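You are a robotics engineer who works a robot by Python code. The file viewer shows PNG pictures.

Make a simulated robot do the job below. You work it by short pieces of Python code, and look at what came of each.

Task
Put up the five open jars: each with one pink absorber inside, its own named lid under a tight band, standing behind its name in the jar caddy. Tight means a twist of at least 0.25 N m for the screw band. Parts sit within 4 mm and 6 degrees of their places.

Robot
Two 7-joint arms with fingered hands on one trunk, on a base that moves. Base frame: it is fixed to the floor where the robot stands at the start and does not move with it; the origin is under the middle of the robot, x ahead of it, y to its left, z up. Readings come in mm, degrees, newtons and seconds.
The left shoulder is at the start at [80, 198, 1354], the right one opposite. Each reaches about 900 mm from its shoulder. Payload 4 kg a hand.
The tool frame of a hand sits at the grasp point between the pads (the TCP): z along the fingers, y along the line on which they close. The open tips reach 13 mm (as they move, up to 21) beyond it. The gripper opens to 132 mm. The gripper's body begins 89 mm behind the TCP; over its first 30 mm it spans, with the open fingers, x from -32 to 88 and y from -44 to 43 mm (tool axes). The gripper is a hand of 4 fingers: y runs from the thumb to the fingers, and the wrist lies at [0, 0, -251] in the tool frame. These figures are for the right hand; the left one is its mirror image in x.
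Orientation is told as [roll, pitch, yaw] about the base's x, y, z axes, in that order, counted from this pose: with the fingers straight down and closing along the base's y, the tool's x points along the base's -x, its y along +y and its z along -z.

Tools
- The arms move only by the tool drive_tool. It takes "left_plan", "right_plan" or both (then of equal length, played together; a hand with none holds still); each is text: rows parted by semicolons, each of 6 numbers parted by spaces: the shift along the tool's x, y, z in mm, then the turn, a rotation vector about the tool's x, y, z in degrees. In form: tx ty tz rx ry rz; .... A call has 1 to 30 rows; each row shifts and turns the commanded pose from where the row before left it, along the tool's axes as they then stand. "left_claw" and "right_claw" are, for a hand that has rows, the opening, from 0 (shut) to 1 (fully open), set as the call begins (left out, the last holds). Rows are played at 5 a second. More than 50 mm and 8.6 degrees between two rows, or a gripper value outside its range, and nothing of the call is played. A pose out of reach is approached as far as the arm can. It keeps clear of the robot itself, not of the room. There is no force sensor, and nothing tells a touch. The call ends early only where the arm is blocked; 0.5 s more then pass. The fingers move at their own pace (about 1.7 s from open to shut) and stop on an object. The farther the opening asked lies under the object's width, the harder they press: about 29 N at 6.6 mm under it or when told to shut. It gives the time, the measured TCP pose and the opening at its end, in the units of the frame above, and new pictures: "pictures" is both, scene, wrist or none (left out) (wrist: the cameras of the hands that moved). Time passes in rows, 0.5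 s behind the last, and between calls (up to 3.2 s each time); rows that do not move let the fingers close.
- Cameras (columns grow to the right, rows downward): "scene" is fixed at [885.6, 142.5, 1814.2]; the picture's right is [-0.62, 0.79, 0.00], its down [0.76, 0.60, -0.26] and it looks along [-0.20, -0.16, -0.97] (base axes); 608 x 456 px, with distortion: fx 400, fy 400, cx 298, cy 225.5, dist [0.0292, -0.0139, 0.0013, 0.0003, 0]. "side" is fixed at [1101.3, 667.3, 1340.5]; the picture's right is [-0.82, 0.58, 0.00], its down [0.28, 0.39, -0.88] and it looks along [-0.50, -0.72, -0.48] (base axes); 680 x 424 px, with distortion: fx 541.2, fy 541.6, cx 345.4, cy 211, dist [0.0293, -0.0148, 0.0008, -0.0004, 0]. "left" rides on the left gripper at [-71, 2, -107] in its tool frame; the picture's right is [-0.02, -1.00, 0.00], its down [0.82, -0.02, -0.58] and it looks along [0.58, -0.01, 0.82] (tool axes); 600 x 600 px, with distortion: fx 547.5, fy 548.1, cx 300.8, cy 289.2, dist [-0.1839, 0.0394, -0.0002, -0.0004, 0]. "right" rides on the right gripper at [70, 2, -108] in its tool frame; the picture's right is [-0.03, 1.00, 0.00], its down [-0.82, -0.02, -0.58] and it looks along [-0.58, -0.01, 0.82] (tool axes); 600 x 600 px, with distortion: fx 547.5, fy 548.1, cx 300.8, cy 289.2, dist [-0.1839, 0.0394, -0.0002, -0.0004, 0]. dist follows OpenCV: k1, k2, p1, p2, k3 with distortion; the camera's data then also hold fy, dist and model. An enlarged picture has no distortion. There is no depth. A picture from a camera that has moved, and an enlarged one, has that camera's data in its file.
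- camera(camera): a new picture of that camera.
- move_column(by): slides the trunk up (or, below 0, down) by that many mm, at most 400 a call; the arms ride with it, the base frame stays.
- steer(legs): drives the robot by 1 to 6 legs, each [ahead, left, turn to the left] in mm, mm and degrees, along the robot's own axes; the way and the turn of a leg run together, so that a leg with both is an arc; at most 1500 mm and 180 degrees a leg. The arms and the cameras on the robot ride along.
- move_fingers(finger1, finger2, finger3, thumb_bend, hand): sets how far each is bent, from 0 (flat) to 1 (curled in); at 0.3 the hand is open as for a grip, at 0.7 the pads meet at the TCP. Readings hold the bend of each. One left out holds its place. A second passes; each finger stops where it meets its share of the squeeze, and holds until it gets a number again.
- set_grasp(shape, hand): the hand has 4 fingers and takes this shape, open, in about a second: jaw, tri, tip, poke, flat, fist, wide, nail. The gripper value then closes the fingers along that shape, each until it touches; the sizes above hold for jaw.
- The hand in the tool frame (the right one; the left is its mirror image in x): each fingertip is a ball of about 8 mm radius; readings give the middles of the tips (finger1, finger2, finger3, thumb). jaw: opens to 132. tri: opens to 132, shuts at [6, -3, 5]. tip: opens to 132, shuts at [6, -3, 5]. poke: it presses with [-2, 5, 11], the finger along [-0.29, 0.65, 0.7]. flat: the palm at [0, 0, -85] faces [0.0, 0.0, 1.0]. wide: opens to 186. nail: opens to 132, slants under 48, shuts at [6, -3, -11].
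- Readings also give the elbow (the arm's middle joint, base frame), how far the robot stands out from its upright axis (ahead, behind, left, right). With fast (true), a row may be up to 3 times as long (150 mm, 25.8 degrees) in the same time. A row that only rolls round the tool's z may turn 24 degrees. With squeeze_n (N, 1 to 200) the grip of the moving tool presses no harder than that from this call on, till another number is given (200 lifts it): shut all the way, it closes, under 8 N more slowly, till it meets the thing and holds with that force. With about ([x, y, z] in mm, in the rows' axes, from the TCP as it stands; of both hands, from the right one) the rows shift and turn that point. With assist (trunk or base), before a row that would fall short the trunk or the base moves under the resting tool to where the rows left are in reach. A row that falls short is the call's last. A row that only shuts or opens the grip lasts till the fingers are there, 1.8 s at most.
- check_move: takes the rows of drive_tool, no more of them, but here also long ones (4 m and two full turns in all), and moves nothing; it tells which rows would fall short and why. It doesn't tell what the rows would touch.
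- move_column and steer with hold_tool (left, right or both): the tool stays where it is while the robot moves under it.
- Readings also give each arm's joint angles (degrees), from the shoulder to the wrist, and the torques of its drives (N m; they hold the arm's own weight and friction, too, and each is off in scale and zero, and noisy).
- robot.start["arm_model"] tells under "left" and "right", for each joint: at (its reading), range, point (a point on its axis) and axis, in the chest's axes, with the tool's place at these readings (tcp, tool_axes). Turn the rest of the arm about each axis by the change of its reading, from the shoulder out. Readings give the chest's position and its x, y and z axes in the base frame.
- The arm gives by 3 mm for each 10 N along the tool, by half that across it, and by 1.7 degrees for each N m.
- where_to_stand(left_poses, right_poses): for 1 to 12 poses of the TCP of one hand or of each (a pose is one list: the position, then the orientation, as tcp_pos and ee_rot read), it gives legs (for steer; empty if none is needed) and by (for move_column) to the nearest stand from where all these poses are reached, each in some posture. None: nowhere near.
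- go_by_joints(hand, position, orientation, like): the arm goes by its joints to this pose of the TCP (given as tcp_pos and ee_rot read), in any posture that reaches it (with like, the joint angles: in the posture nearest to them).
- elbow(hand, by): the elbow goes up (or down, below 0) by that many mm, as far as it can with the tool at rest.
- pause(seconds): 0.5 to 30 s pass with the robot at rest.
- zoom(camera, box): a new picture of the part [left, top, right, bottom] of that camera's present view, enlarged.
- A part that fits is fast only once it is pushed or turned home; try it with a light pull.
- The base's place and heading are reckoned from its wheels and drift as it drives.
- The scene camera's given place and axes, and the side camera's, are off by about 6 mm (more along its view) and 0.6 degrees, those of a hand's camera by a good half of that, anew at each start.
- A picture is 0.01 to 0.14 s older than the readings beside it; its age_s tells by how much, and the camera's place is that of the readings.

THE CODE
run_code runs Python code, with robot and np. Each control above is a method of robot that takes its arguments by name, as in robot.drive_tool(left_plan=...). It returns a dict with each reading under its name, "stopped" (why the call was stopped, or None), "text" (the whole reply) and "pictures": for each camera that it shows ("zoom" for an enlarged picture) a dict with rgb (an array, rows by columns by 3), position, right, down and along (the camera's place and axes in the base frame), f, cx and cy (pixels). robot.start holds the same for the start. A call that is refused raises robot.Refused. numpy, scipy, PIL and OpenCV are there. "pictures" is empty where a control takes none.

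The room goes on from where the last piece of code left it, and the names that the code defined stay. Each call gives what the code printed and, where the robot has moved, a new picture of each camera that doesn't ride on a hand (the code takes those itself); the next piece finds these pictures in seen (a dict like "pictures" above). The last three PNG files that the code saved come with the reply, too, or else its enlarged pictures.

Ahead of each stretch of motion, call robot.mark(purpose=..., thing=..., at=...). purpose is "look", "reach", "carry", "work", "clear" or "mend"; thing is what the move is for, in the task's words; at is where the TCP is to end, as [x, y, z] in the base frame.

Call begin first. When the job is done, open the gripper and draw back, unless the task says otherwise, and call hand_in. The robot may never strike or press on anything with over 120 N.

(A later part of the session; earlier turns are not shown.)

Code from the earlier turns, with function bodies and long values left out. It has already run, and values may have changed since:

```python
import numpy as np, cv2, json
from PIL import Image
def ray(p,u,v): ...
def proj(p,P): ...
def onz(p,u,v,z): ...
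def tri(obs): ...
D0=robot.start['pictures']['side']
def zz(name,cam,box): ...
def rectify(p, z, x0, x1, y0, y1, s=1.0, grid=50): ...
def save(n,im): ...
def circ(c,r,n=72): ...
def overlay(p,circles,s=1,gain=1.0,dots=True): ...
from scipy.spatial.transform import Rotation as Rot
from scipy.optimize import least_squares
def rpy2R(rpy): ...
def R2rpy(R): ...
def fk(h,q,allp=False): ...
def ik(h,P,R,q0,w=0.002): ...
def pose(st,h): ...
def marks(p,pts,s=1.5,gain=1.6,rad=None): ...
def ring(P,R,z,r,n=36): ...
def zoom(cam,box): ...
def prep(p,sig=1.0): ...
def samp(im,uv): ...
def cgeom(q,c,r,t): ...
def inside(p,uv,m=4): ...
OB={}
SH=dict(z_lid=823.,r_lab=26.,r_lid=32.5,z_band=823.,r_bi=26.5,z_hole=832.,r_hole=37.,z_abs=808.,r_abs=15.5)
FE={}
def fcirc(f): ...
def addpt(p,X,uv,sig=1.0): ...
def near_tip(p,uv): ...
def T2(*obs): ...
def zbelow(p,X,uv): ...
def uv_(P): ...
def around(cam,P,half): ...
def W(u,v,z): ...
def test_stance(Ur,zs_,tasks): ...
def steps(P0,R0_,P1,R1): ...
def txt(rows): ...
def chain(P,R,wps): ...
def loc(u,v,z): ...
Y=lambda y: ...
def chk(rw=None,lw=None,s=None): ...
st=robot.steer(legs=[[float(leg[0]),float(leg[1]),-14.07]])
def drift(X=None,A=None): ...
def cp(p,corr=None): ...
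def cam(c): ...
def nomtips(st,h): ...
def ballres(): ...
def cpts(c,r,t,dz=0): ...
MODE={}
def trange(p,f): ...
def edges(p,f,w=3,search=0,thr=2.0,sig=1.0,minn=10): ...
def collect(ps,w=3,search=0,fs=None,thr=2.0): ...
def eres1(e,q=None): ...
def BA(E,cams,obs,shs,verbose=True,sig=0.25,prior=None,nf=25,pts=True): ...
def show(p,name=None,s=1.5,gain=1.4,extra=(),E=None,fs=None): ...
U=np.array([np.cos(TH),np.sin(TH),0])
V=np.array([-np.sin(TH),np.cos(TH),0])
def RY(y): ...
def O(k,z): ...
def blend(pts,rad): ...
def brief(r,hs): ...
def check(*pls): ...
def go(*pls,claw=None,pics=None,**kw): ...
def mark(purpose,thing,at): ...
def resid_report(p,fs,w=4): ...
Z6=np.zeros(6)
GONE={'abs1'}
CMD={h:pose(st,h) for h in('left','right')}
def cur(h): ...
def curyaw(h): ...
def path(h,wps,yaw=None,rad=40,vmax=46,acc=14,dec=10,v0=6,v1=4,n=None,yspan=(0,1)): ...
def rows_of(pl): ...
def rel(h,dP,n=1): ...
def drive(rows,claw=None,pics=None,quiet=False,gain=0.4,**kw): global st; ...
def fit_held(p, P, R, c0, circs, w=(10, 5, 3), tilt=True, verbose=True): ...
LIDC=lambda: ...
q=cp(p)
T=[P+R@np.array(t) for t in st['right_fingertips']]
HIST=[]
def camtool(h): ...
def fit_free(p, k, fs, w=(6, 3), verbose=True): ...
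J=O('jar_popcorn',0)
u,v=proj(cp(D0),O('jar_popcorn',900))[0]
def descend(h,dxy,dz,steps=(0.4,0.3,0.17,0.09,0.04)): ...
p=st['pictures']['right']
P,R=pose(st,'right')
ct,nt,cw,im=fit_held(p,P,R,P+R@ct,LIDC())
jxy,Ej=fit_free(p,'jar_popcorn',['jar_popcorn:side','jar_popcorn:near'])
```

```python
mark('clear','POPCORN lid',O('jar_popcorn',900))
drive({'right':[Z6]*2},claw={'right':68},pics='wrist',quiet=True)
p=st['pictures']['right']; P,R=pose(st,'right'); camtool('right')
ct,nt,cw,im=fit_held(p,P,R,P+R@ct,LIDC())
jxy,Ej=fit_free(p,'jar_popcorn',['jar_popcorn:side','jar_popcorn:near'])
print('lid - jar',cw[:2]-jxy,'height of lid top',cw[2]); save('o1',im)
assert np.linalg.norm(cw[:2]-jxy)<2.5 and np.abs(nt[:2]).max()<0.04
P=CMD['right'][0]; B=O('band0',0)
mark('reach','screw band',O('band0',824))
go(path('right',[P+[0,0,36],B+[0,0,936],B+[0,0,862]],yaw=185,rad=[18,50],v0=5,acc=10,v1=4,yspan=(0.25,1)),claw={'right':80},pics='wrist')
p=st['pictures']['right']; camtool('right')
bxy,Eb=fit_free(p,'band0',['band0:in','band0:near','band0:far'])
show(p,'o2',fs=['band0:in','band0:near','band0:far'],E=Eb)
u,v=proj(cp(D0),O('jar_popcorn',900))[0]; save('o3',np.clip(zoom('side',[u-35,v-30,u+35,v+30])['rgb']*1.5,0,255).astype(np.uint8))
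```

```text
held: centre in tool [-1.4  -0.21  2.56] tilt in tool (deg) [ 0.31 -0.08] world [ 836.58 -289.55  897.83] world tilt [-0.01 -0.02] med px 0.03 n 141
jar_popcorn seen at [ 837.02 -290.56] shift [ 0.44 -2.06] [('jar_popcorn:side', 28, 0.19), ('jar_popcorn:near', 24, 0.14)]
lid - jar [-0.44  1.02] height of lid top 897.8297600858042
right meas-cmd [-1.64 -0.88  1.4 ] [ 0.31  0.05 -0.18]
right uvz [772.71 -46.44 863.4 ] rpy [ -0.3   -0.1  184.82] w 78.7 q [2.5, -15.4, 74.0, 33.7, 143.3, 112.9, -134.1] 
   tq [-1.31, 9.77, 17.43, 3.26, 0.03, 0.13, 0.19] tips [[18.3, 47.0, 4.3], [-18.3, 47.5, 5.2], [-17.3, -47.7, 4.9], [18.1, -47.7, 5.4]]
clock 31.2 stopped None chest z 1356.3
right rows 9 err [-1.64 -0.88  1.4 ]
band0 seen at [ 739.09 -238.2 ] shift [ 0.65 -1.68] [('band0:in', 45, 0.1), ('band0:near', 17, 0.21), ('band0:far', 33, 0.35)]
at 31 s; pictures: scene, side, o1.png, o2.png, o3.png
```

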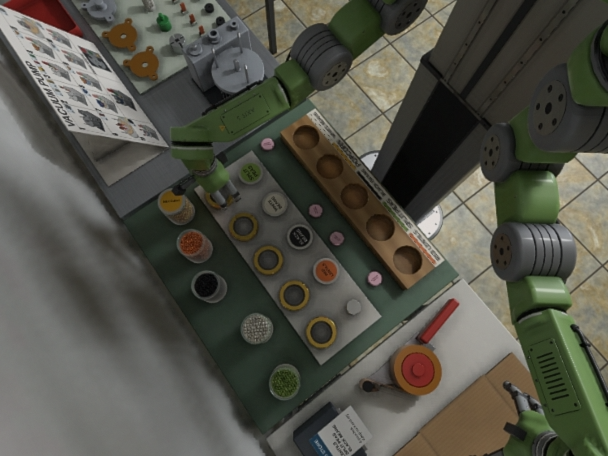

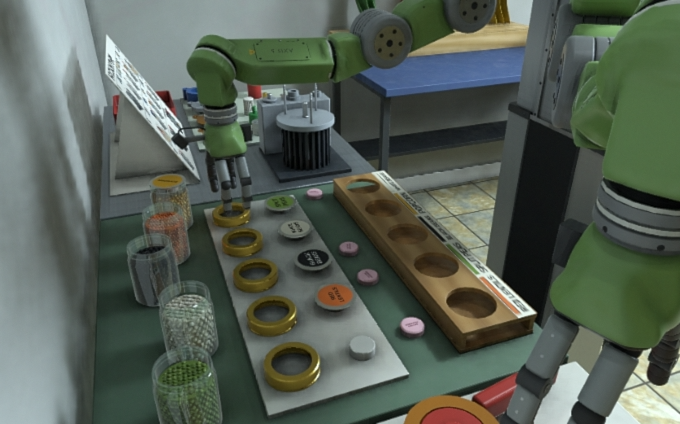

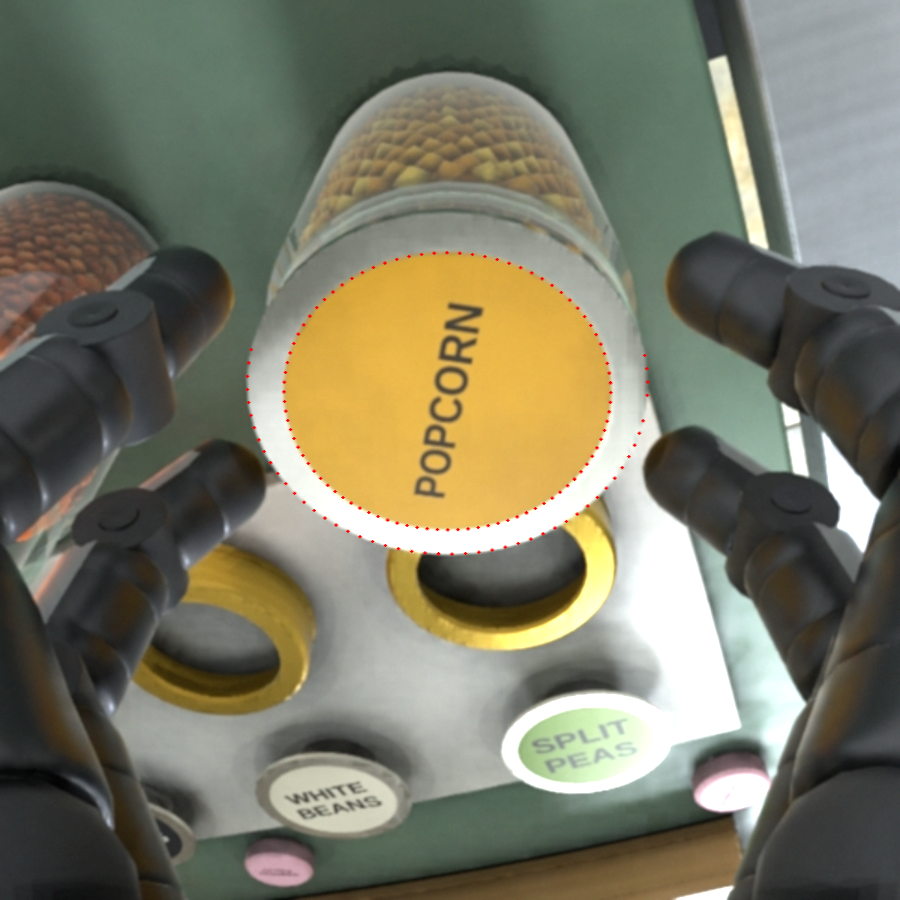

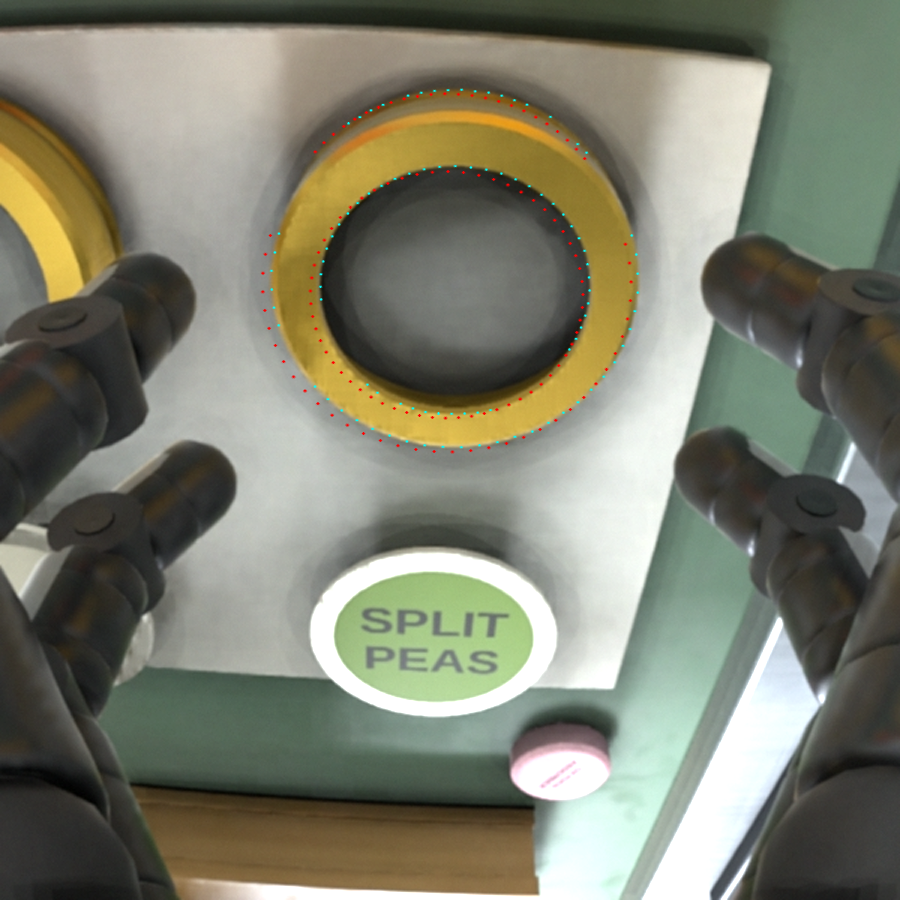

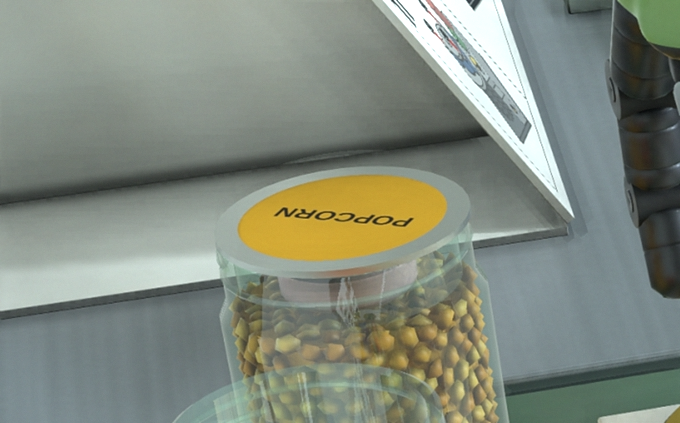

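```python
CT={'right':[],'left':[]}
def camtool(h):
    p=st['pictures'][h]; P,R=pose(st,h); cp(p); CT[h].append((R.T@(p['position']-P),R.T@p['A'])); return CT[h][-1][0]
camtool('right')
C0={'right':np.array([70.1,1.9,-108.0]),'left':np.array([-70.9,1.9,-106.6])}
def in_tool(h,p,X):
    A0=np.mean([a_ for _,a_ in CT[h]],0); return C0[h]+A0@(p['A'].T@(np.array(X)-p['position']))
p=st['pictures']['right']
bt=in_tool('right',p,np.r_[bxy,SH['z_band']]); print('band top in tool',bt, HIST)
def approach(h,d,steps=(0.22,0.3,0.24,0.14,0.07,0.03)):
    # d: shift in tool axes
    return [np.r_[d[0]*f,d[1]*f,d[2]*s,0,0,0] for s,f in zip(steps,(0.5,0.35,0.15,0,0,0,0,0,0,0))]
mark('reach','screw band',O('band0',825.5))
drive({'right':approach('right',bt-np.array([-0.5,0.4,-1.6]))},pics='wrist')
p=st['pictures']['right']; camtool('right'); bxy,Eb=fit_free(p,'band0',['band0:in','band0:near','band0:far']); print(in_tool('right',p,np.r_[bxy,SH['z_band']]))
drive({'right':[Z6]*2},claw={'right':0},pics='wrist',squeeze_n=200)
BANDC=lambda: [(SH['r_bi'],0,'nearhalf'),(SH['r_band'],-0.9,'far')]
p=st['pictures']['right']; camtool('right')
ct,nt,cw,im=fit_held(p,*pose(st,'right'),O('band0',SH['z_band']),BANDC()); save('o1',im); print(in_tool('right',p,cw))
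```

```text
band top in tool [ 2.07  1.32 35.15] [('right', array([  70.05,    2.65, -109.04])), ('right', array([  70.17,    1.85, -107.92])), ('right', array([  69.99,    1.85, -108.04])), ('right', array([  70.49,    1.18, -106.83]))]
right meas-cmd [0.35 0.12 0.29] [ 0.19  0.03 -0.21]
right uvz [776.44 -46.1  826.1 ] rpy [ -0.3   -0.1  184.72] w 78.7 q [2.5, -11.8, 66.9, 32.8, 146.5, 106.4, -130.7] 
   tq [-0.71, 10.47, 17.09, 2.98, -0.05, 0.12, 0.27] tips [[18.3, 47.0, 4.3], [-18.3, 47.5, 5.2], [-17.3, -47.7, 4.9], [18.1, -47.7, 5.4]]
clock 32.7 stopped None chest z 1356.3
band0 seen at [ 739.14 -238.15] shift [ 0.7  -1.63] [('band0:in', 49, 0.15), ('band0:near', 24, 0.28), ('band0:far', 21, 0.43)]
[-1.31  1.03 -1.3 ]
right meas-cmd [ 0.31 -0.13  0.27] [ 0.11  0.02 -0.12]
right uvz [776.59 -46.27 826.2 ] rpy [ -0.3   -0.1  184.72] w 56.9 q [2.5, -11.9, 66.9, 32.8, 146.5, 106.4, -130.7] 
   tq [-1.12, 10.46, 17.16, 3.05, -0.05, 0.16, 0.21] tips [[18.4, 36.5, 4.8], [-17.7, 38.5, 5.1], [-18.1, -37.1, 4.0], [18.9, -35.8, 5.4]]
clock 34.3 stopped None chest z 1356.3
held: centre in tool [-1.72  0.18 -0.2 ] tilt in tool (deg) [-0.02 -0.12] world [ 738.87 -238.09  826.41] world tilt [ 0.05 -0.19] med px 0.28 n 94
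[-1.61  0.91 -0.53]
at 34 s; pictures: scene, side, o1.png
```

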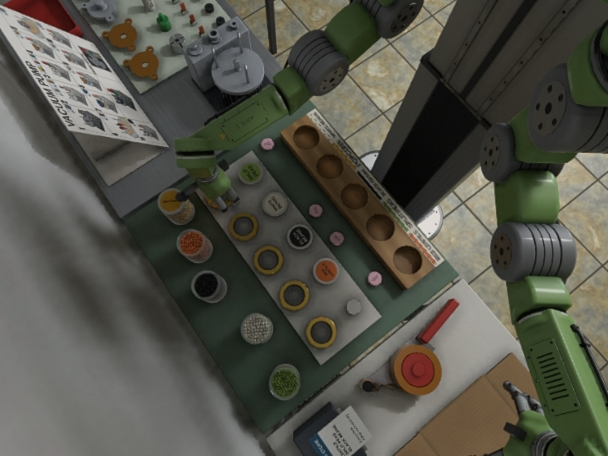

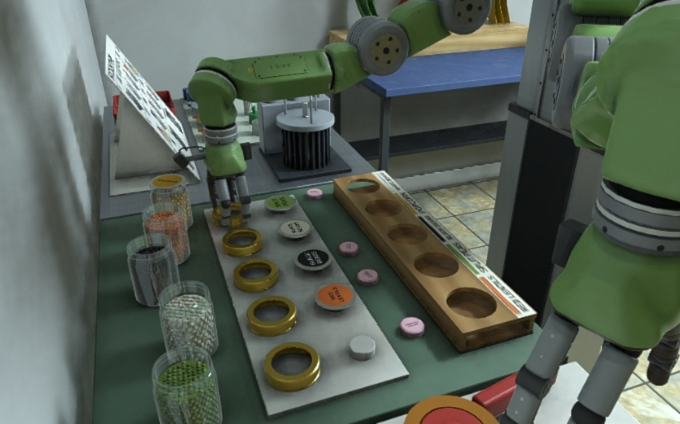

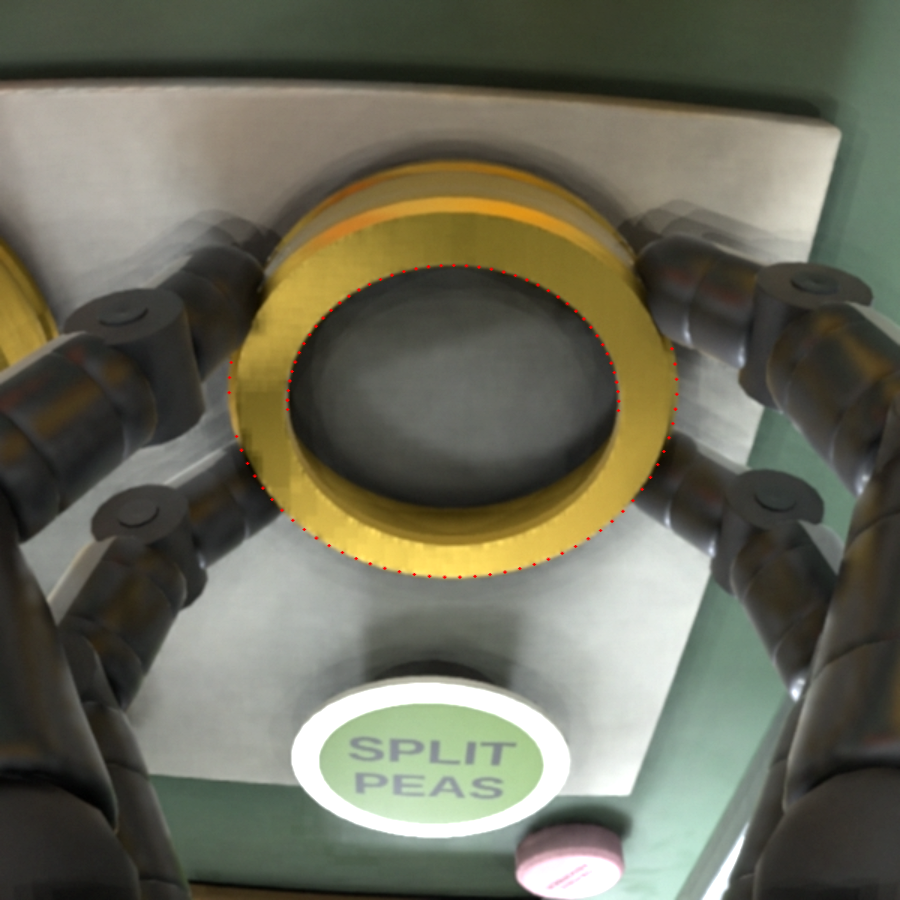

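```python
GONE.add('band0')
bt=in_tool('right',p,cw)
P=CMD['right'][0]; J=O('jar_popcorn',0)+[0.4,-1.2,0]-RY(210)@np.r_[bt[:2],0]
mark('carry','screw band onto the popcorn jar',O('jar_popcorn',903))
go(path('right',[P+[0,0,125],J+[0,0,951],J+[0,0,928]],yaw=210,rad=[45,22],v0=5,acc=9,v1=3,dec=7,yspan=(0.15,0.9)),pics='wrist')
def band_over(h,k,bt):
    p=st['pictures'][h]; P,R=pose(st,h); camtool(h)
    ct,nt,cw,im=fit_held(p,P,R,P+R@bt,BANDC())
    jxy,Ej=fit_free(p,k,[k+':side',k+':near'])
    for e_ in Ej:
        for u,v in (e_['uv']+.5)*1.5-.5: cv2.circle(im,(int(u*16),int(v*16)),16,(0,255,255),-1,cv2.LINE_AA,4)
    print('band - jar',cw[:2]-jxy,'band top z',cw[2],'in tool',in_tool(h,p,cw))
    return cw,jxy,im
cw,jxy,im=band_over('right','jar_popcorn',bt); save('o1',im)
def sideview(k,name,z=890,half=38):
    u,v=proj(cp(D0),O(k,z))[0]; p=zoom('side',[u-half,max(0,v-half),u+half,min(424,v+half)]); 
    if name: save(name,np.clip(p['rgb']*1.5,0,255).astype(np.uint8))
    return p
sideview('jar_popcorn','o2');
```

```text
right meas-cmd [-0.78  1.5  -0.4 ] [-0.   -0.    0.22]
right uvz [882.56 -69.3  927.6 ] rpy [   0.      0.   -149.78] w 56.8 q [4.5, 19.2, 58.5, 16.9, 141.2, 116.2, -163.2] 
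   tq [-0.58, 15.83, 18.17, 3.48, -0.01, 0.1, 0.27] tips [[18.4, 36.5, 4.8], [-17.7, 38.5, 5.1], [-18.1, -37.1, 4.0], [19.1, -34.4, 4.1]]
clock 36.8 stopped None chest z 1350.0
right rows 10 err [-0.78  1.5  -0.4 ]
held: centre in tool [-2.69  1.63 -1.2 ] tilt in tool (deg) [-0.09 -0.04] world [ 835.35 -289.2   928.8 ] world tilt [-0.1   0.02] med px 0.44 n 97
jar_popcorn seen at [ 836.27 -290.75] shift [-0.31 -2.24] [('jar_popcorn:side', 28, 0.11), ('jar_popcorn:near', 24, 0.08)]
band - jar [-0.92  1.55] band top z 928.7999429475171 in tool [-1.67  0.87 -0.74]
at 37 s; pictures: scene, side, o1.png, o2.png
```

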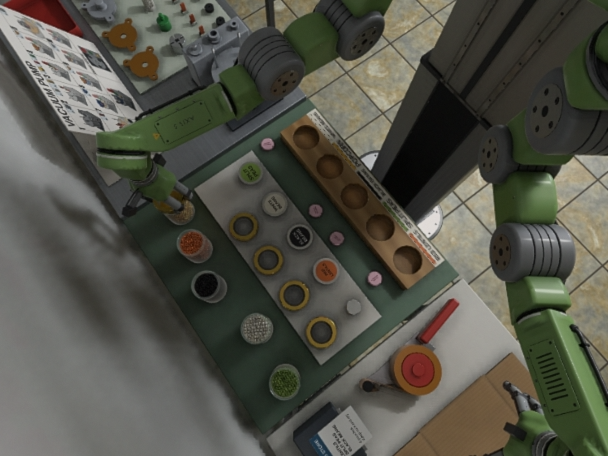

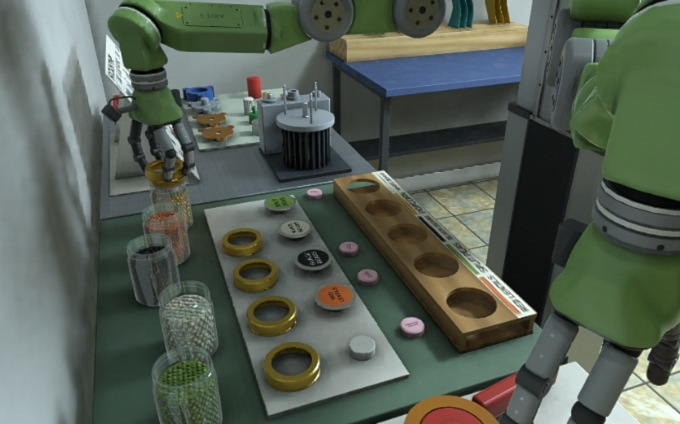

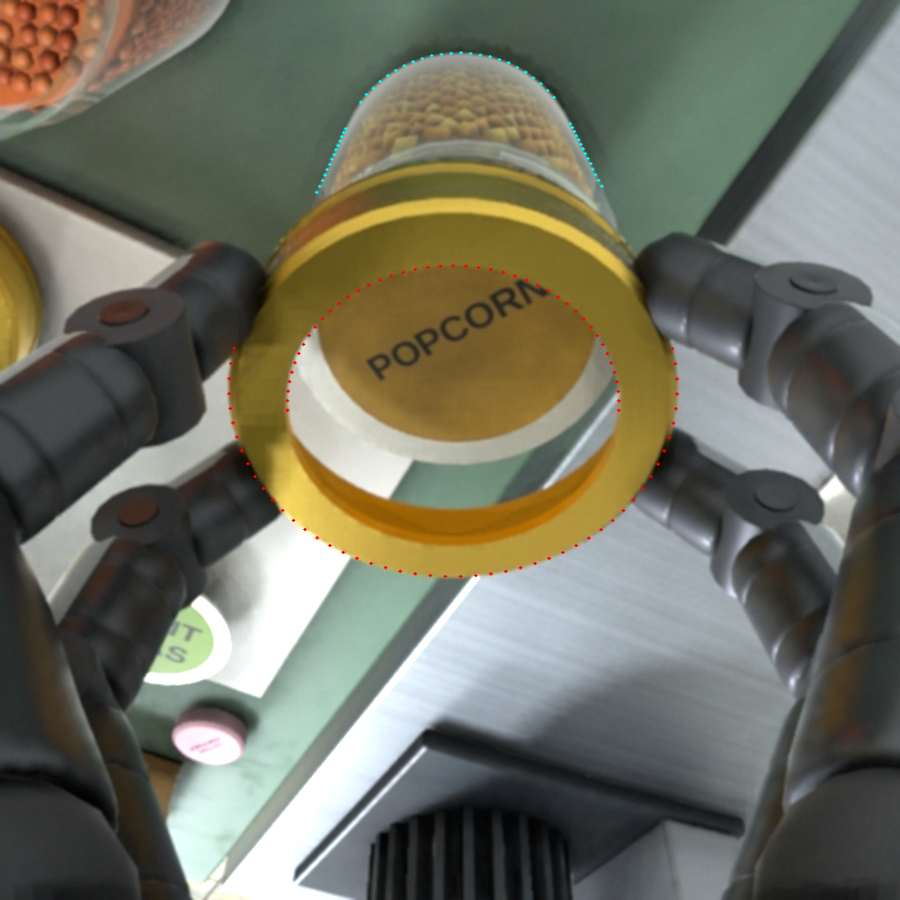

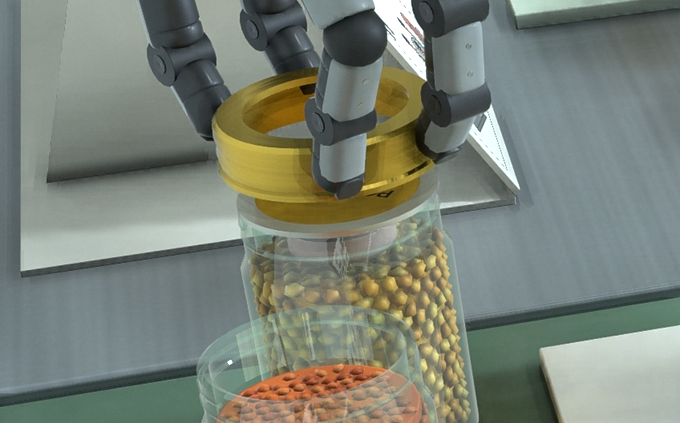

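```python
bt=np.array([-1.65,0.85,-0.7])
drive({'right':descend('right',(0.6,-0.95),-26.0,steps=(0.2,0.2,0.17,0.15,0.12,0.1,0.06))},pics='wrist',gain=0)
cw,jxy,im=band_over('right','jar_popcorn',bt); save('o1',im); sideview('jar_popcorn','o2');
```

```text
right meas-cmd [2.13 0.55 9.46] [0.45 0.23 0.03]
right uvz [885.98 -69.76 911.3 ] rpy [  -0.5    -0.1  -149.88] w 56.9 q [4.7, 22.1, 53.3, 16.7, 143.3, 113.1, -161.6] 
   tq [-0.37, 8.4, 6.92, -0.04, -0.2, -0.45, 0.15] tips [[18.5, 35.3, 5.3], [-17.7, 38.5, 5.1], [-18.9, -37.2, 3.6], [19.1, -34.4, 4.1]]
clock 38.7 stopped None chest z 1350.2
held: centre in tool [-1.54  0.82 -1.25] tilt in tool (deg) [3.45 0.81] world [ 839.45 -289.42  912.54] world tilt [ 3.77 -0.29] med px 0.24 n 92
jar_popcorn seen at [ 837.87 -289.88] shift [ 1.29 -1.37] [('jar_popcorn:side', 28, 0.23), ('jar_popcorn:near', 24, 0.11)]
band - jar [1.58 0.46] band top z 912.5440704586609 in tool [-1.5   1.   -1.65]
at 39 s; pictures: scene, side, o1.png, o2.png
```

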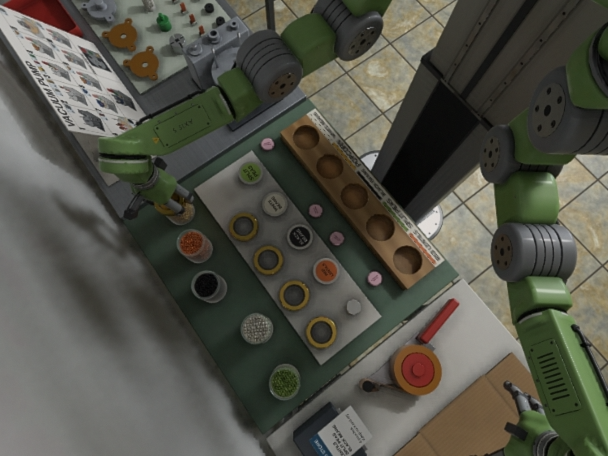

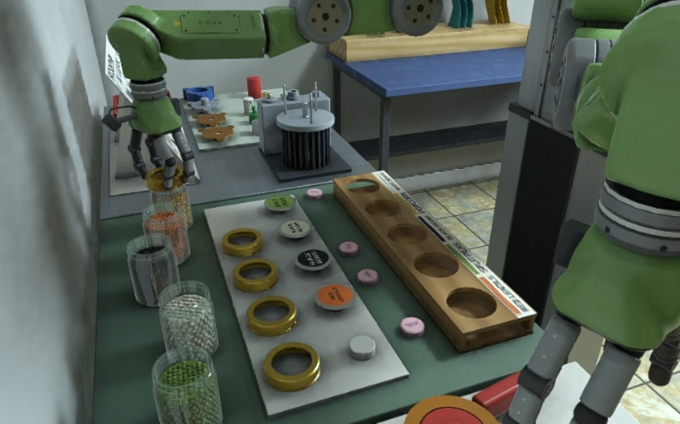

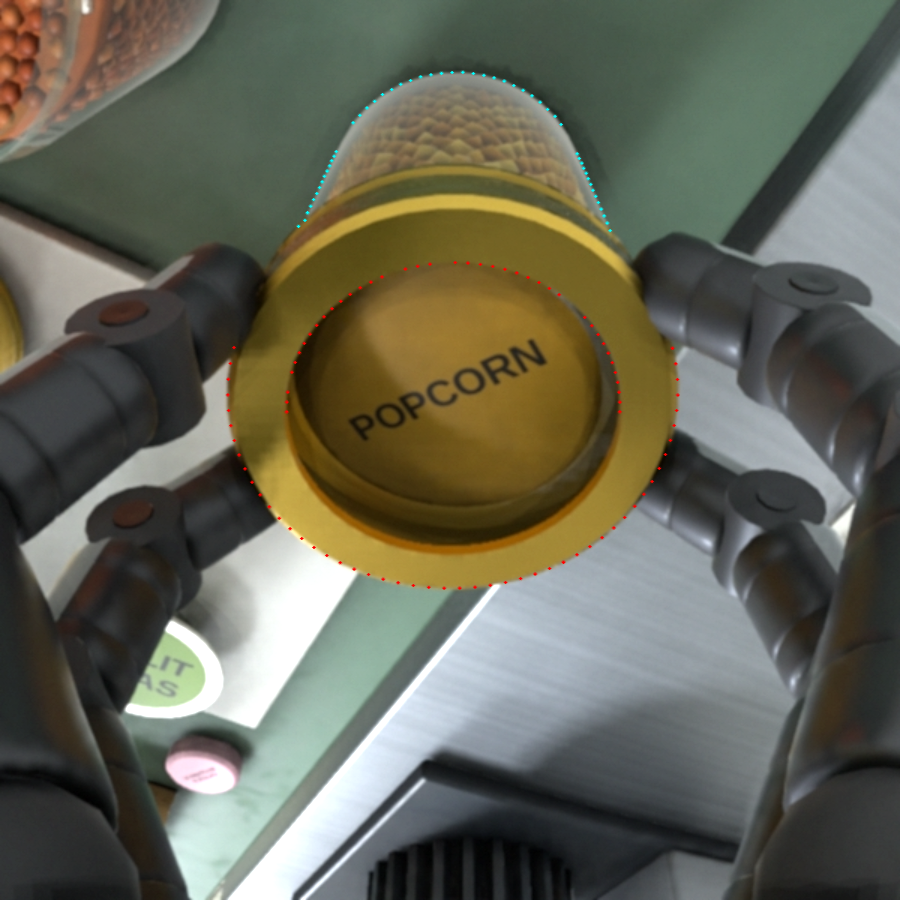

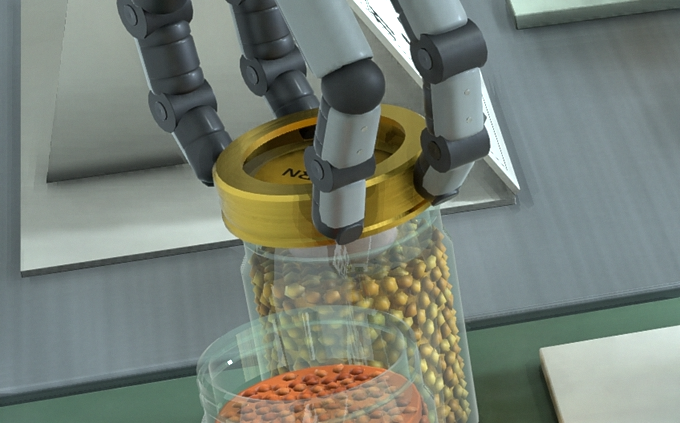

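```python
p=st['pictures']['right']
OB['lidtmp']=jxy.copy(); SH['z_lidon']=897.9
FE['lidtmp:lab']=('lidtmp','z_lidon','r_lab'); MODE['lidtmp:lab']='far'
pz=zoom('right',[170,140,440,410]); Image.fromarray(np.clip(pz['rgb'].astype(float)*2.2,0,255).astype(np.uint8)).resize((900,900),Image.BICUBIC).save('o1.png')
save('o2',overlay(cp(pz),[(np.r_[jxy,897.9],SH['r_lab'],(255,0,0)),(np.r_[jxy,897.9],SH['r_lid'],(0,255,255))],1.5,2.2))
u,v=proj(cp(D0),O('jar_popcorn',900))[0]; pz2=zoom('side',[u-28,v-22,u+28,v+18]); save('o3',overlay(cp(pz2),[(O('jar_popcorn',897.9),SH['r_lid'],(255,0,0))],1.5,1.6))
```

```text
at 39 s; pictures: o1.png, o2.png, o3.png
```

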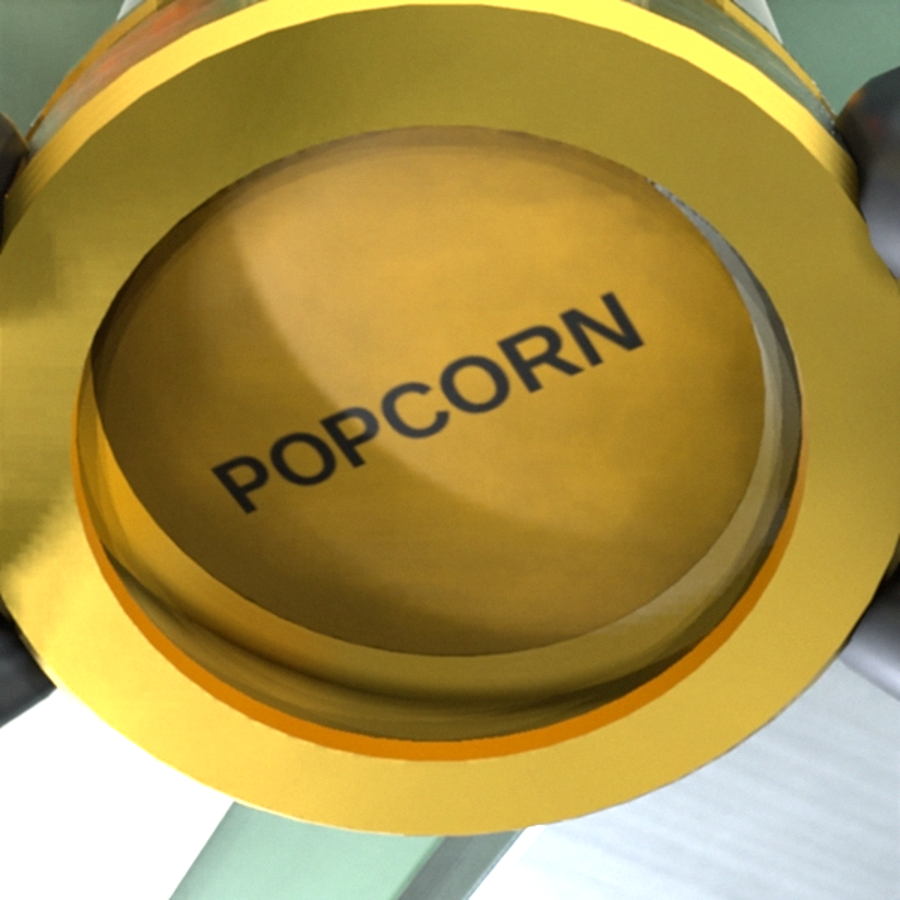

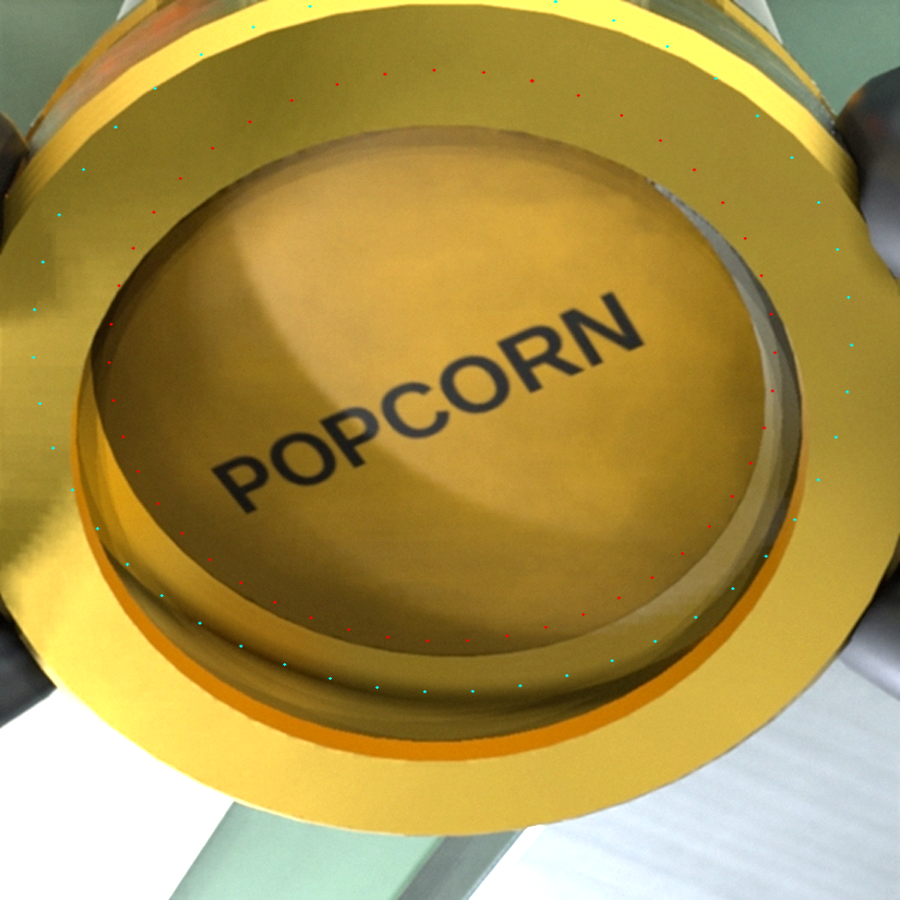

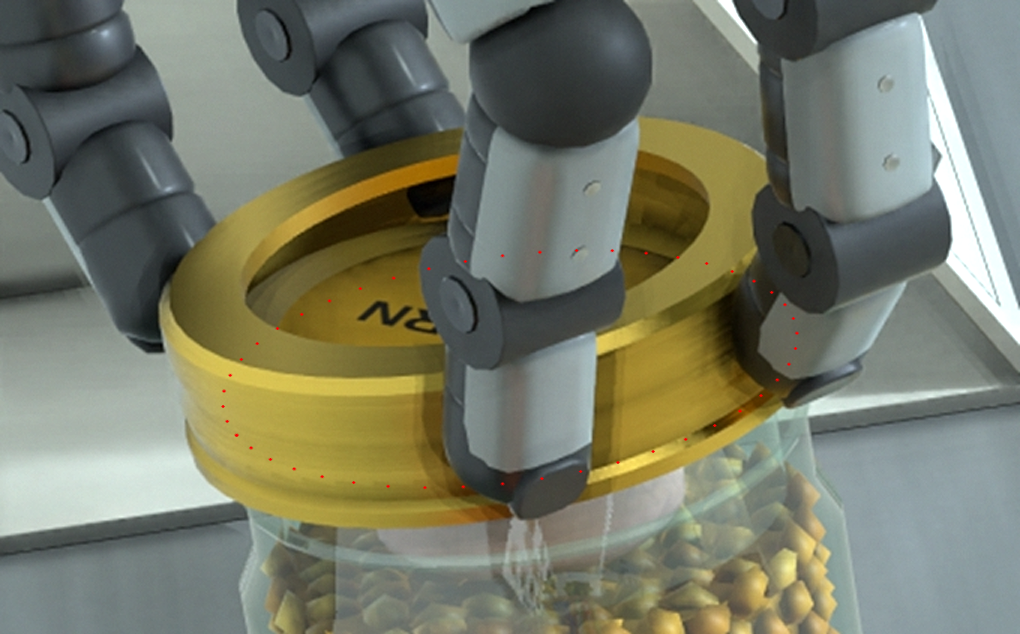

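```python
def fit_lid_through(pz,c0,tilt=False,w=(14,6,3),span=1.75):
    q=cp(pz); im=prep(pz,1.2); x=np.r_[c0,0,0]
    def pts(x,r,t):
        Rt=Rot.from_rotvec([x[3],x[4],0]).as_matrix(); return x[:3]+np.stack([r*np.cos(t),r*np.sin(t),0*t],1)@Rt.T
    for ww in w:
        d=q['position']-x[:3]; t=np.arctan2(d[1],d[0])+np.pi+np.linspace(-span,span,70); r=SH['r_lab']
        uv=proj(q,pts(x,r,t)); tg=proj(q,pts(x,r,t+.01))-uv; n=np.stack([tg[:,1],-tg[:,0]],1); n/=np.linalg.norm(n,axis=1)[:,None]
        s=np.arange(-ww,ww+.01,.25); Pp=uv[:,None]+n[:,None]*s[None,:,None]
        g=np.linalg.norm(samp(im,Pp+n[:,None]*.7)-samp(im,Pp-n[:,None]*.7),axis=-1); i=g.argmax(1); ok=(i>0)&(i<len(s)-1)
        m=Pp[np.arange(len(t)),i][ok]; t=t[ok]; n=n[ok]
        f=lambda y: np.r_[((proj(q,pts(y,r,t))-m)*n).sum(1),y[3:]*(5 if tilt else 5000),(y[2]-c0[2])*(0.3 if tilt else 3)]
        s_=least_squares(f,x,loss='cauchy',f_scale=max(.7,ww/6)); x=s_.x
    im2=np.clip(cv2.resize(pz['rgb'],None,fx=1.5,fy=1.5)*1.8,0,255).astype(np.uint8)
    for u,v in (proj(q,pts(x,r,t))+.5)*1.5-.5: cv2.circle(im2,(int(u*16),int(v*16)),20,(255,0,0),-1,cv2.LINE_AA,4)
    print('lid',x[:3],'tilt',np.degrees([x[4],-x[3]]),'med px',round(float(np.median(np.abs(s_.fun))),2)); return x[:3],im2
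lw,im=fit_lid_through(pz,np.r_[jxy+[-1.5,0.5],897.9],tilt=True,span=1.5)
lw,im=fit_lid_through(pz,np.r_[jxy+[-1.5,0.5],897.9],tilt=False,span=1.5); print('lid-jar',lw[:2]-jxy,'lid-band',lw[:2]-cw[:2])
mark('mend','screw band caught on the lid',O('jar_popcorn',919))
drive({'right':rel('right',[0,0,17.5],3)},pics='wrist',gain=0.4)
cw,jxy,im=band_over('right','jar_popcorn',bt); save('o1',im)
pz=zoom('right',[170,140,440,410]); lw,im=fit_lid_through(pz,np.r_[jxy+[-1,0.5],897.9],span=1.4); save('o2',im); print('lid-jar',lw[:2]-jxy,'lid-band',lw[:2]-cw[:2])
pz2=zoom('side',[u-28,v-26,u+28,v+14]); save('o3',overlay(cp(pz2),[(O('jar_popcorn',897.9),SH['r_lid'],(255,0,0))],1.5,1.6))
```

```text
lid [ 837.52 -288.45  901.31] tilt [-4.24  5.13] med px 0.04
lid [ 842.91 -289.17  905.83] tilt [0. 0.] med px 0.76
lid-jar [5.05 0.71] lid-band [3.47 0.25]
right meas-cmd [-1.17  0.05 -1.14] [-0.03  0.1   0.13]
right uvz [882.91 -71.07 918.2 ] rpy [   0.     -0.1  -149.78] w 56.9 q [4.6, 19.7, 56.6, 17.4, 142.0, 114.7, -162.5] 
   tq [-1.34, 15.48, 17.55, 3.52, -0.01, 0.08, 0.23] tips [[18.5, 35.3, 5.3], [-17.7, 38.5, 5.1], [-18.9, -37.2, 3.6], [19.1, -34.4, 4.1]]
clock 39.8 stopped None chest z 1350.5
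held: centre in tool [-1.97  0.44 -1.39] tilt in tool (deg) [ 0.44 -0.03] world [ 835.63 -289.66  919.59] world tilt [0.51 0.18] med px 0.23 n 95
jar_popcorn seen at [ 836.22 -289.55] shift [-0.36 -1.04] [('jar_popcorn:side', 28, 0.2), ('jar_popcorn:near', 24, 0.11)]
band - jar [-0.58 -0.11] band top z 919.5901832454979 in tool [-1.71  0.79 -0.95]
lid [ 835.62 -288.87  897.91] tilt [0. 0.] med px 0.01
lid-jar [-0.6   0.67] lid-band [-0.01  0.79]
at 40 s; pictures: scene, side, o1.png, o2.png, o3.png
```

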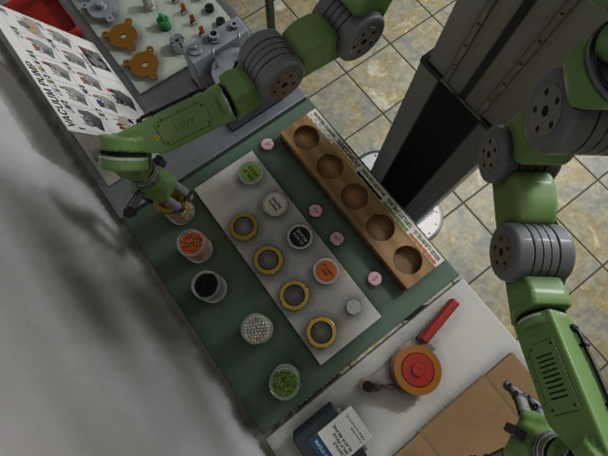

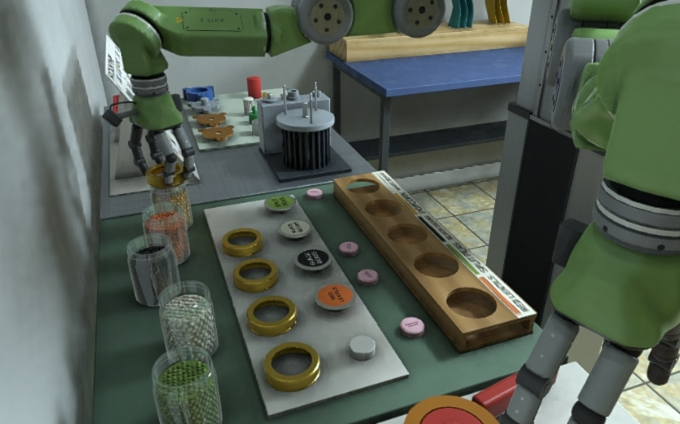

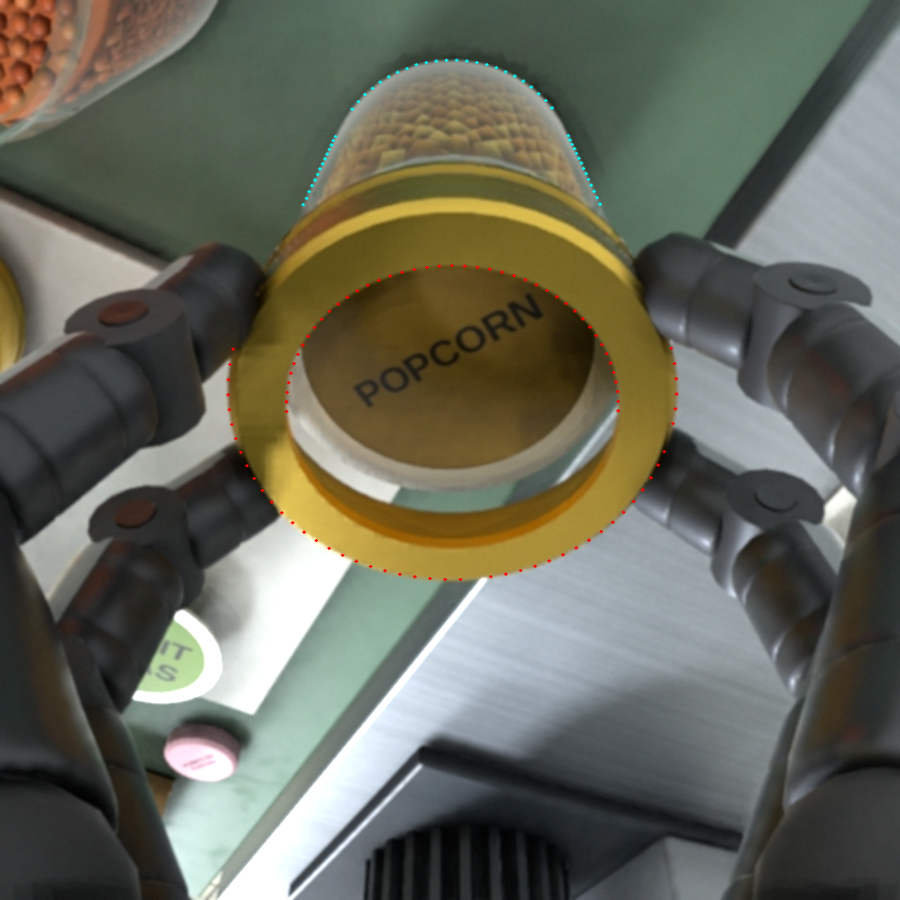

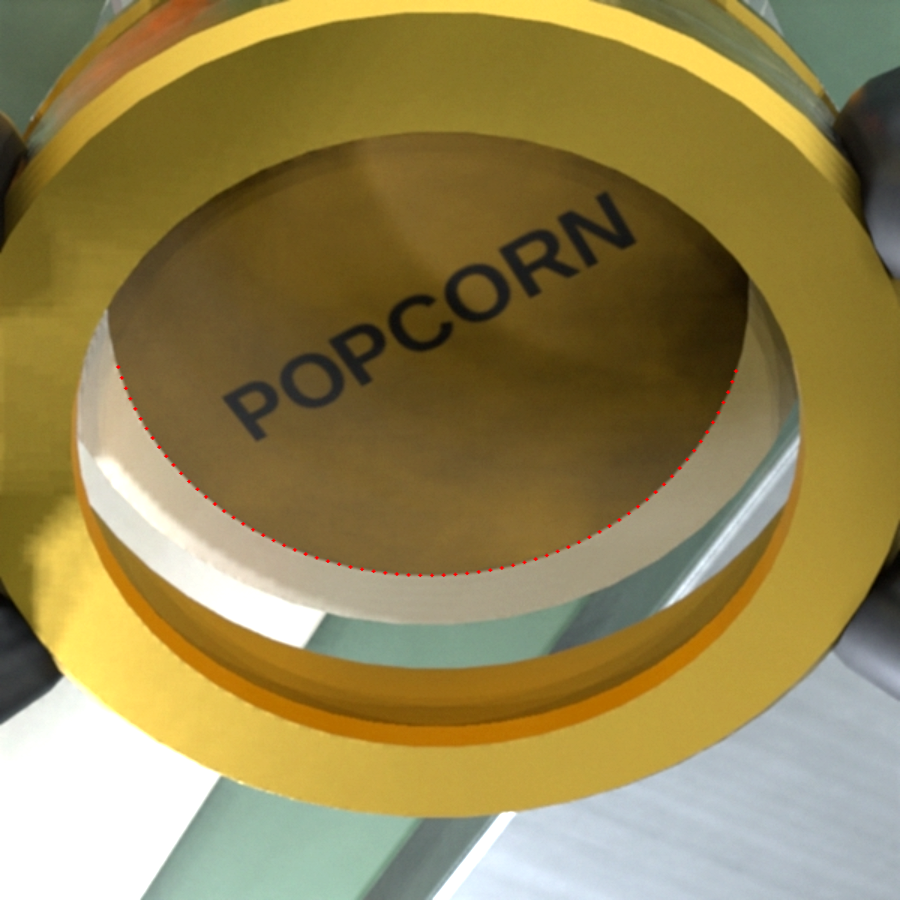

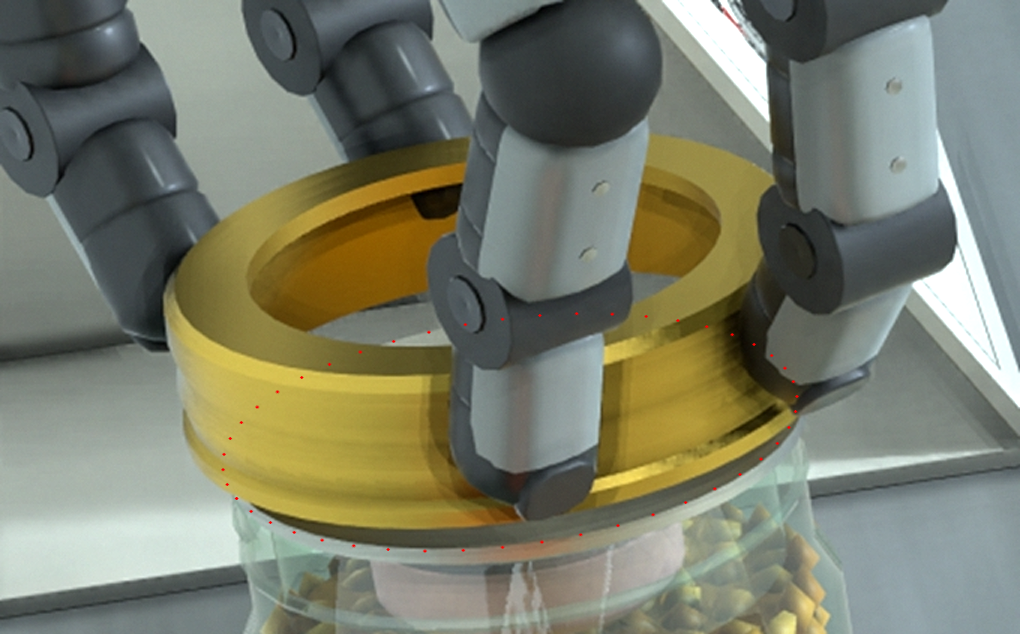

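```python
q=cp(pz); nrm=np.array([np.radians(0.51),np.radians(0.18),1.]); nrm/=np.linalg.norm(nrm)
def on_band_plane(q,u,v,dz):
    o,d=ray(q,u,v); c=cw+dz*nrm; t=((c-o)@nrm)/(d@nrm); X=o+t*d; return X-c
for name,L_ in (('inner bottom',[(200,630),(300,657),(430,668),(550,652),(660,612)]),('flange under',[(200,660),(300,708),(430,727),(550,705),(680,630)]),('flange top',[(200,678),(300,724),(430,746),(550,725),(680,650)])):
    for dz in (0,-1.5,-2,-17,-18,-19):
        print(name,dz,[round(float(np.linalg.norm(on_band_plane(q,(u+.5)/1.5-.5,(v+.5)/1.5-.5,dz))),2) for u,v in L_])
pw=zoom('right',[120,60,480,420]); q=cp(pw)
im=np.clip(cv2.resize(pw['rgb'],None,fx=2,fy=2,interpolation=cv2.INTER_CUBIC)*1.6,0,255).astype(np.uint8)
for c_,r_,col in ((cw+(-18.4)*nrm,36.5,(255,0,0)),(cw+(-18.4)*nrm,33.5,(0,255,255)),(np.r_[lw[:2],897.9],32.8,(0,255,0))):
    for u,v in (proj(q,circ(c_,r_,60))+.5)*2-.5: cv2.circle(im,(int(u*16),int(v*16)),20,col,-1,cv2.LINE_AA,4)
save('o1',im)
```

```text
inner bottom 0 [24.12, 21.06, 19.17, 19.69, 22.07]
inner bottom -1.5 [25.09, 22.21, 20.43, 20.86, 22.99]
inner bottom -2 [25.42, 22.59, 20.85, 21.24, 23.31]
inner bottom -17 [36.08, 34.5, 33.45, 33.21, 33.61]
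inner bottom -18 [36.83, 35.31, 34.28, 34.02, 34.34]
inner bottom -19 [37.58, 36.12, 35.12, 34.83, 35.07]
flange under 0 [26.33, 25.91, 25.47, 24.85, 24.52]
flange under -1.5 [27.39, 27.17, 26.81, 26.12, 25.49]
flange under -2 [27.75, 27.59, 27.26, 26.54, 25.82]
flange under -17 [39.13, 40.43, 40.72, 39.43, 36.46]
flange under -18 [39.92, 41.29, 41.62, 40.3, 37.21]
flange under -19 [40.71, 42.16, 42.51, 41.16, 37.96]
flange top 0 [27.77, 27.52, 27.56, 26.9, 25.96]
flange top -1.5 [28.88, 28.81, 28.94, 28.21, 26.99]
flange top -2 [29.25, 29.24, 29.4, 28.64, 27.34]
flange top -17 [41.03, 42.36, 43.14, 41.87, 38.46]
flange top -18 [41.84, 43.24, 44.06, 42.76, 39.23]
flange top -19 [42.66, 44.13, 44.97, 43.64, 40.01]
at 40 s; pictures: o1.png
```

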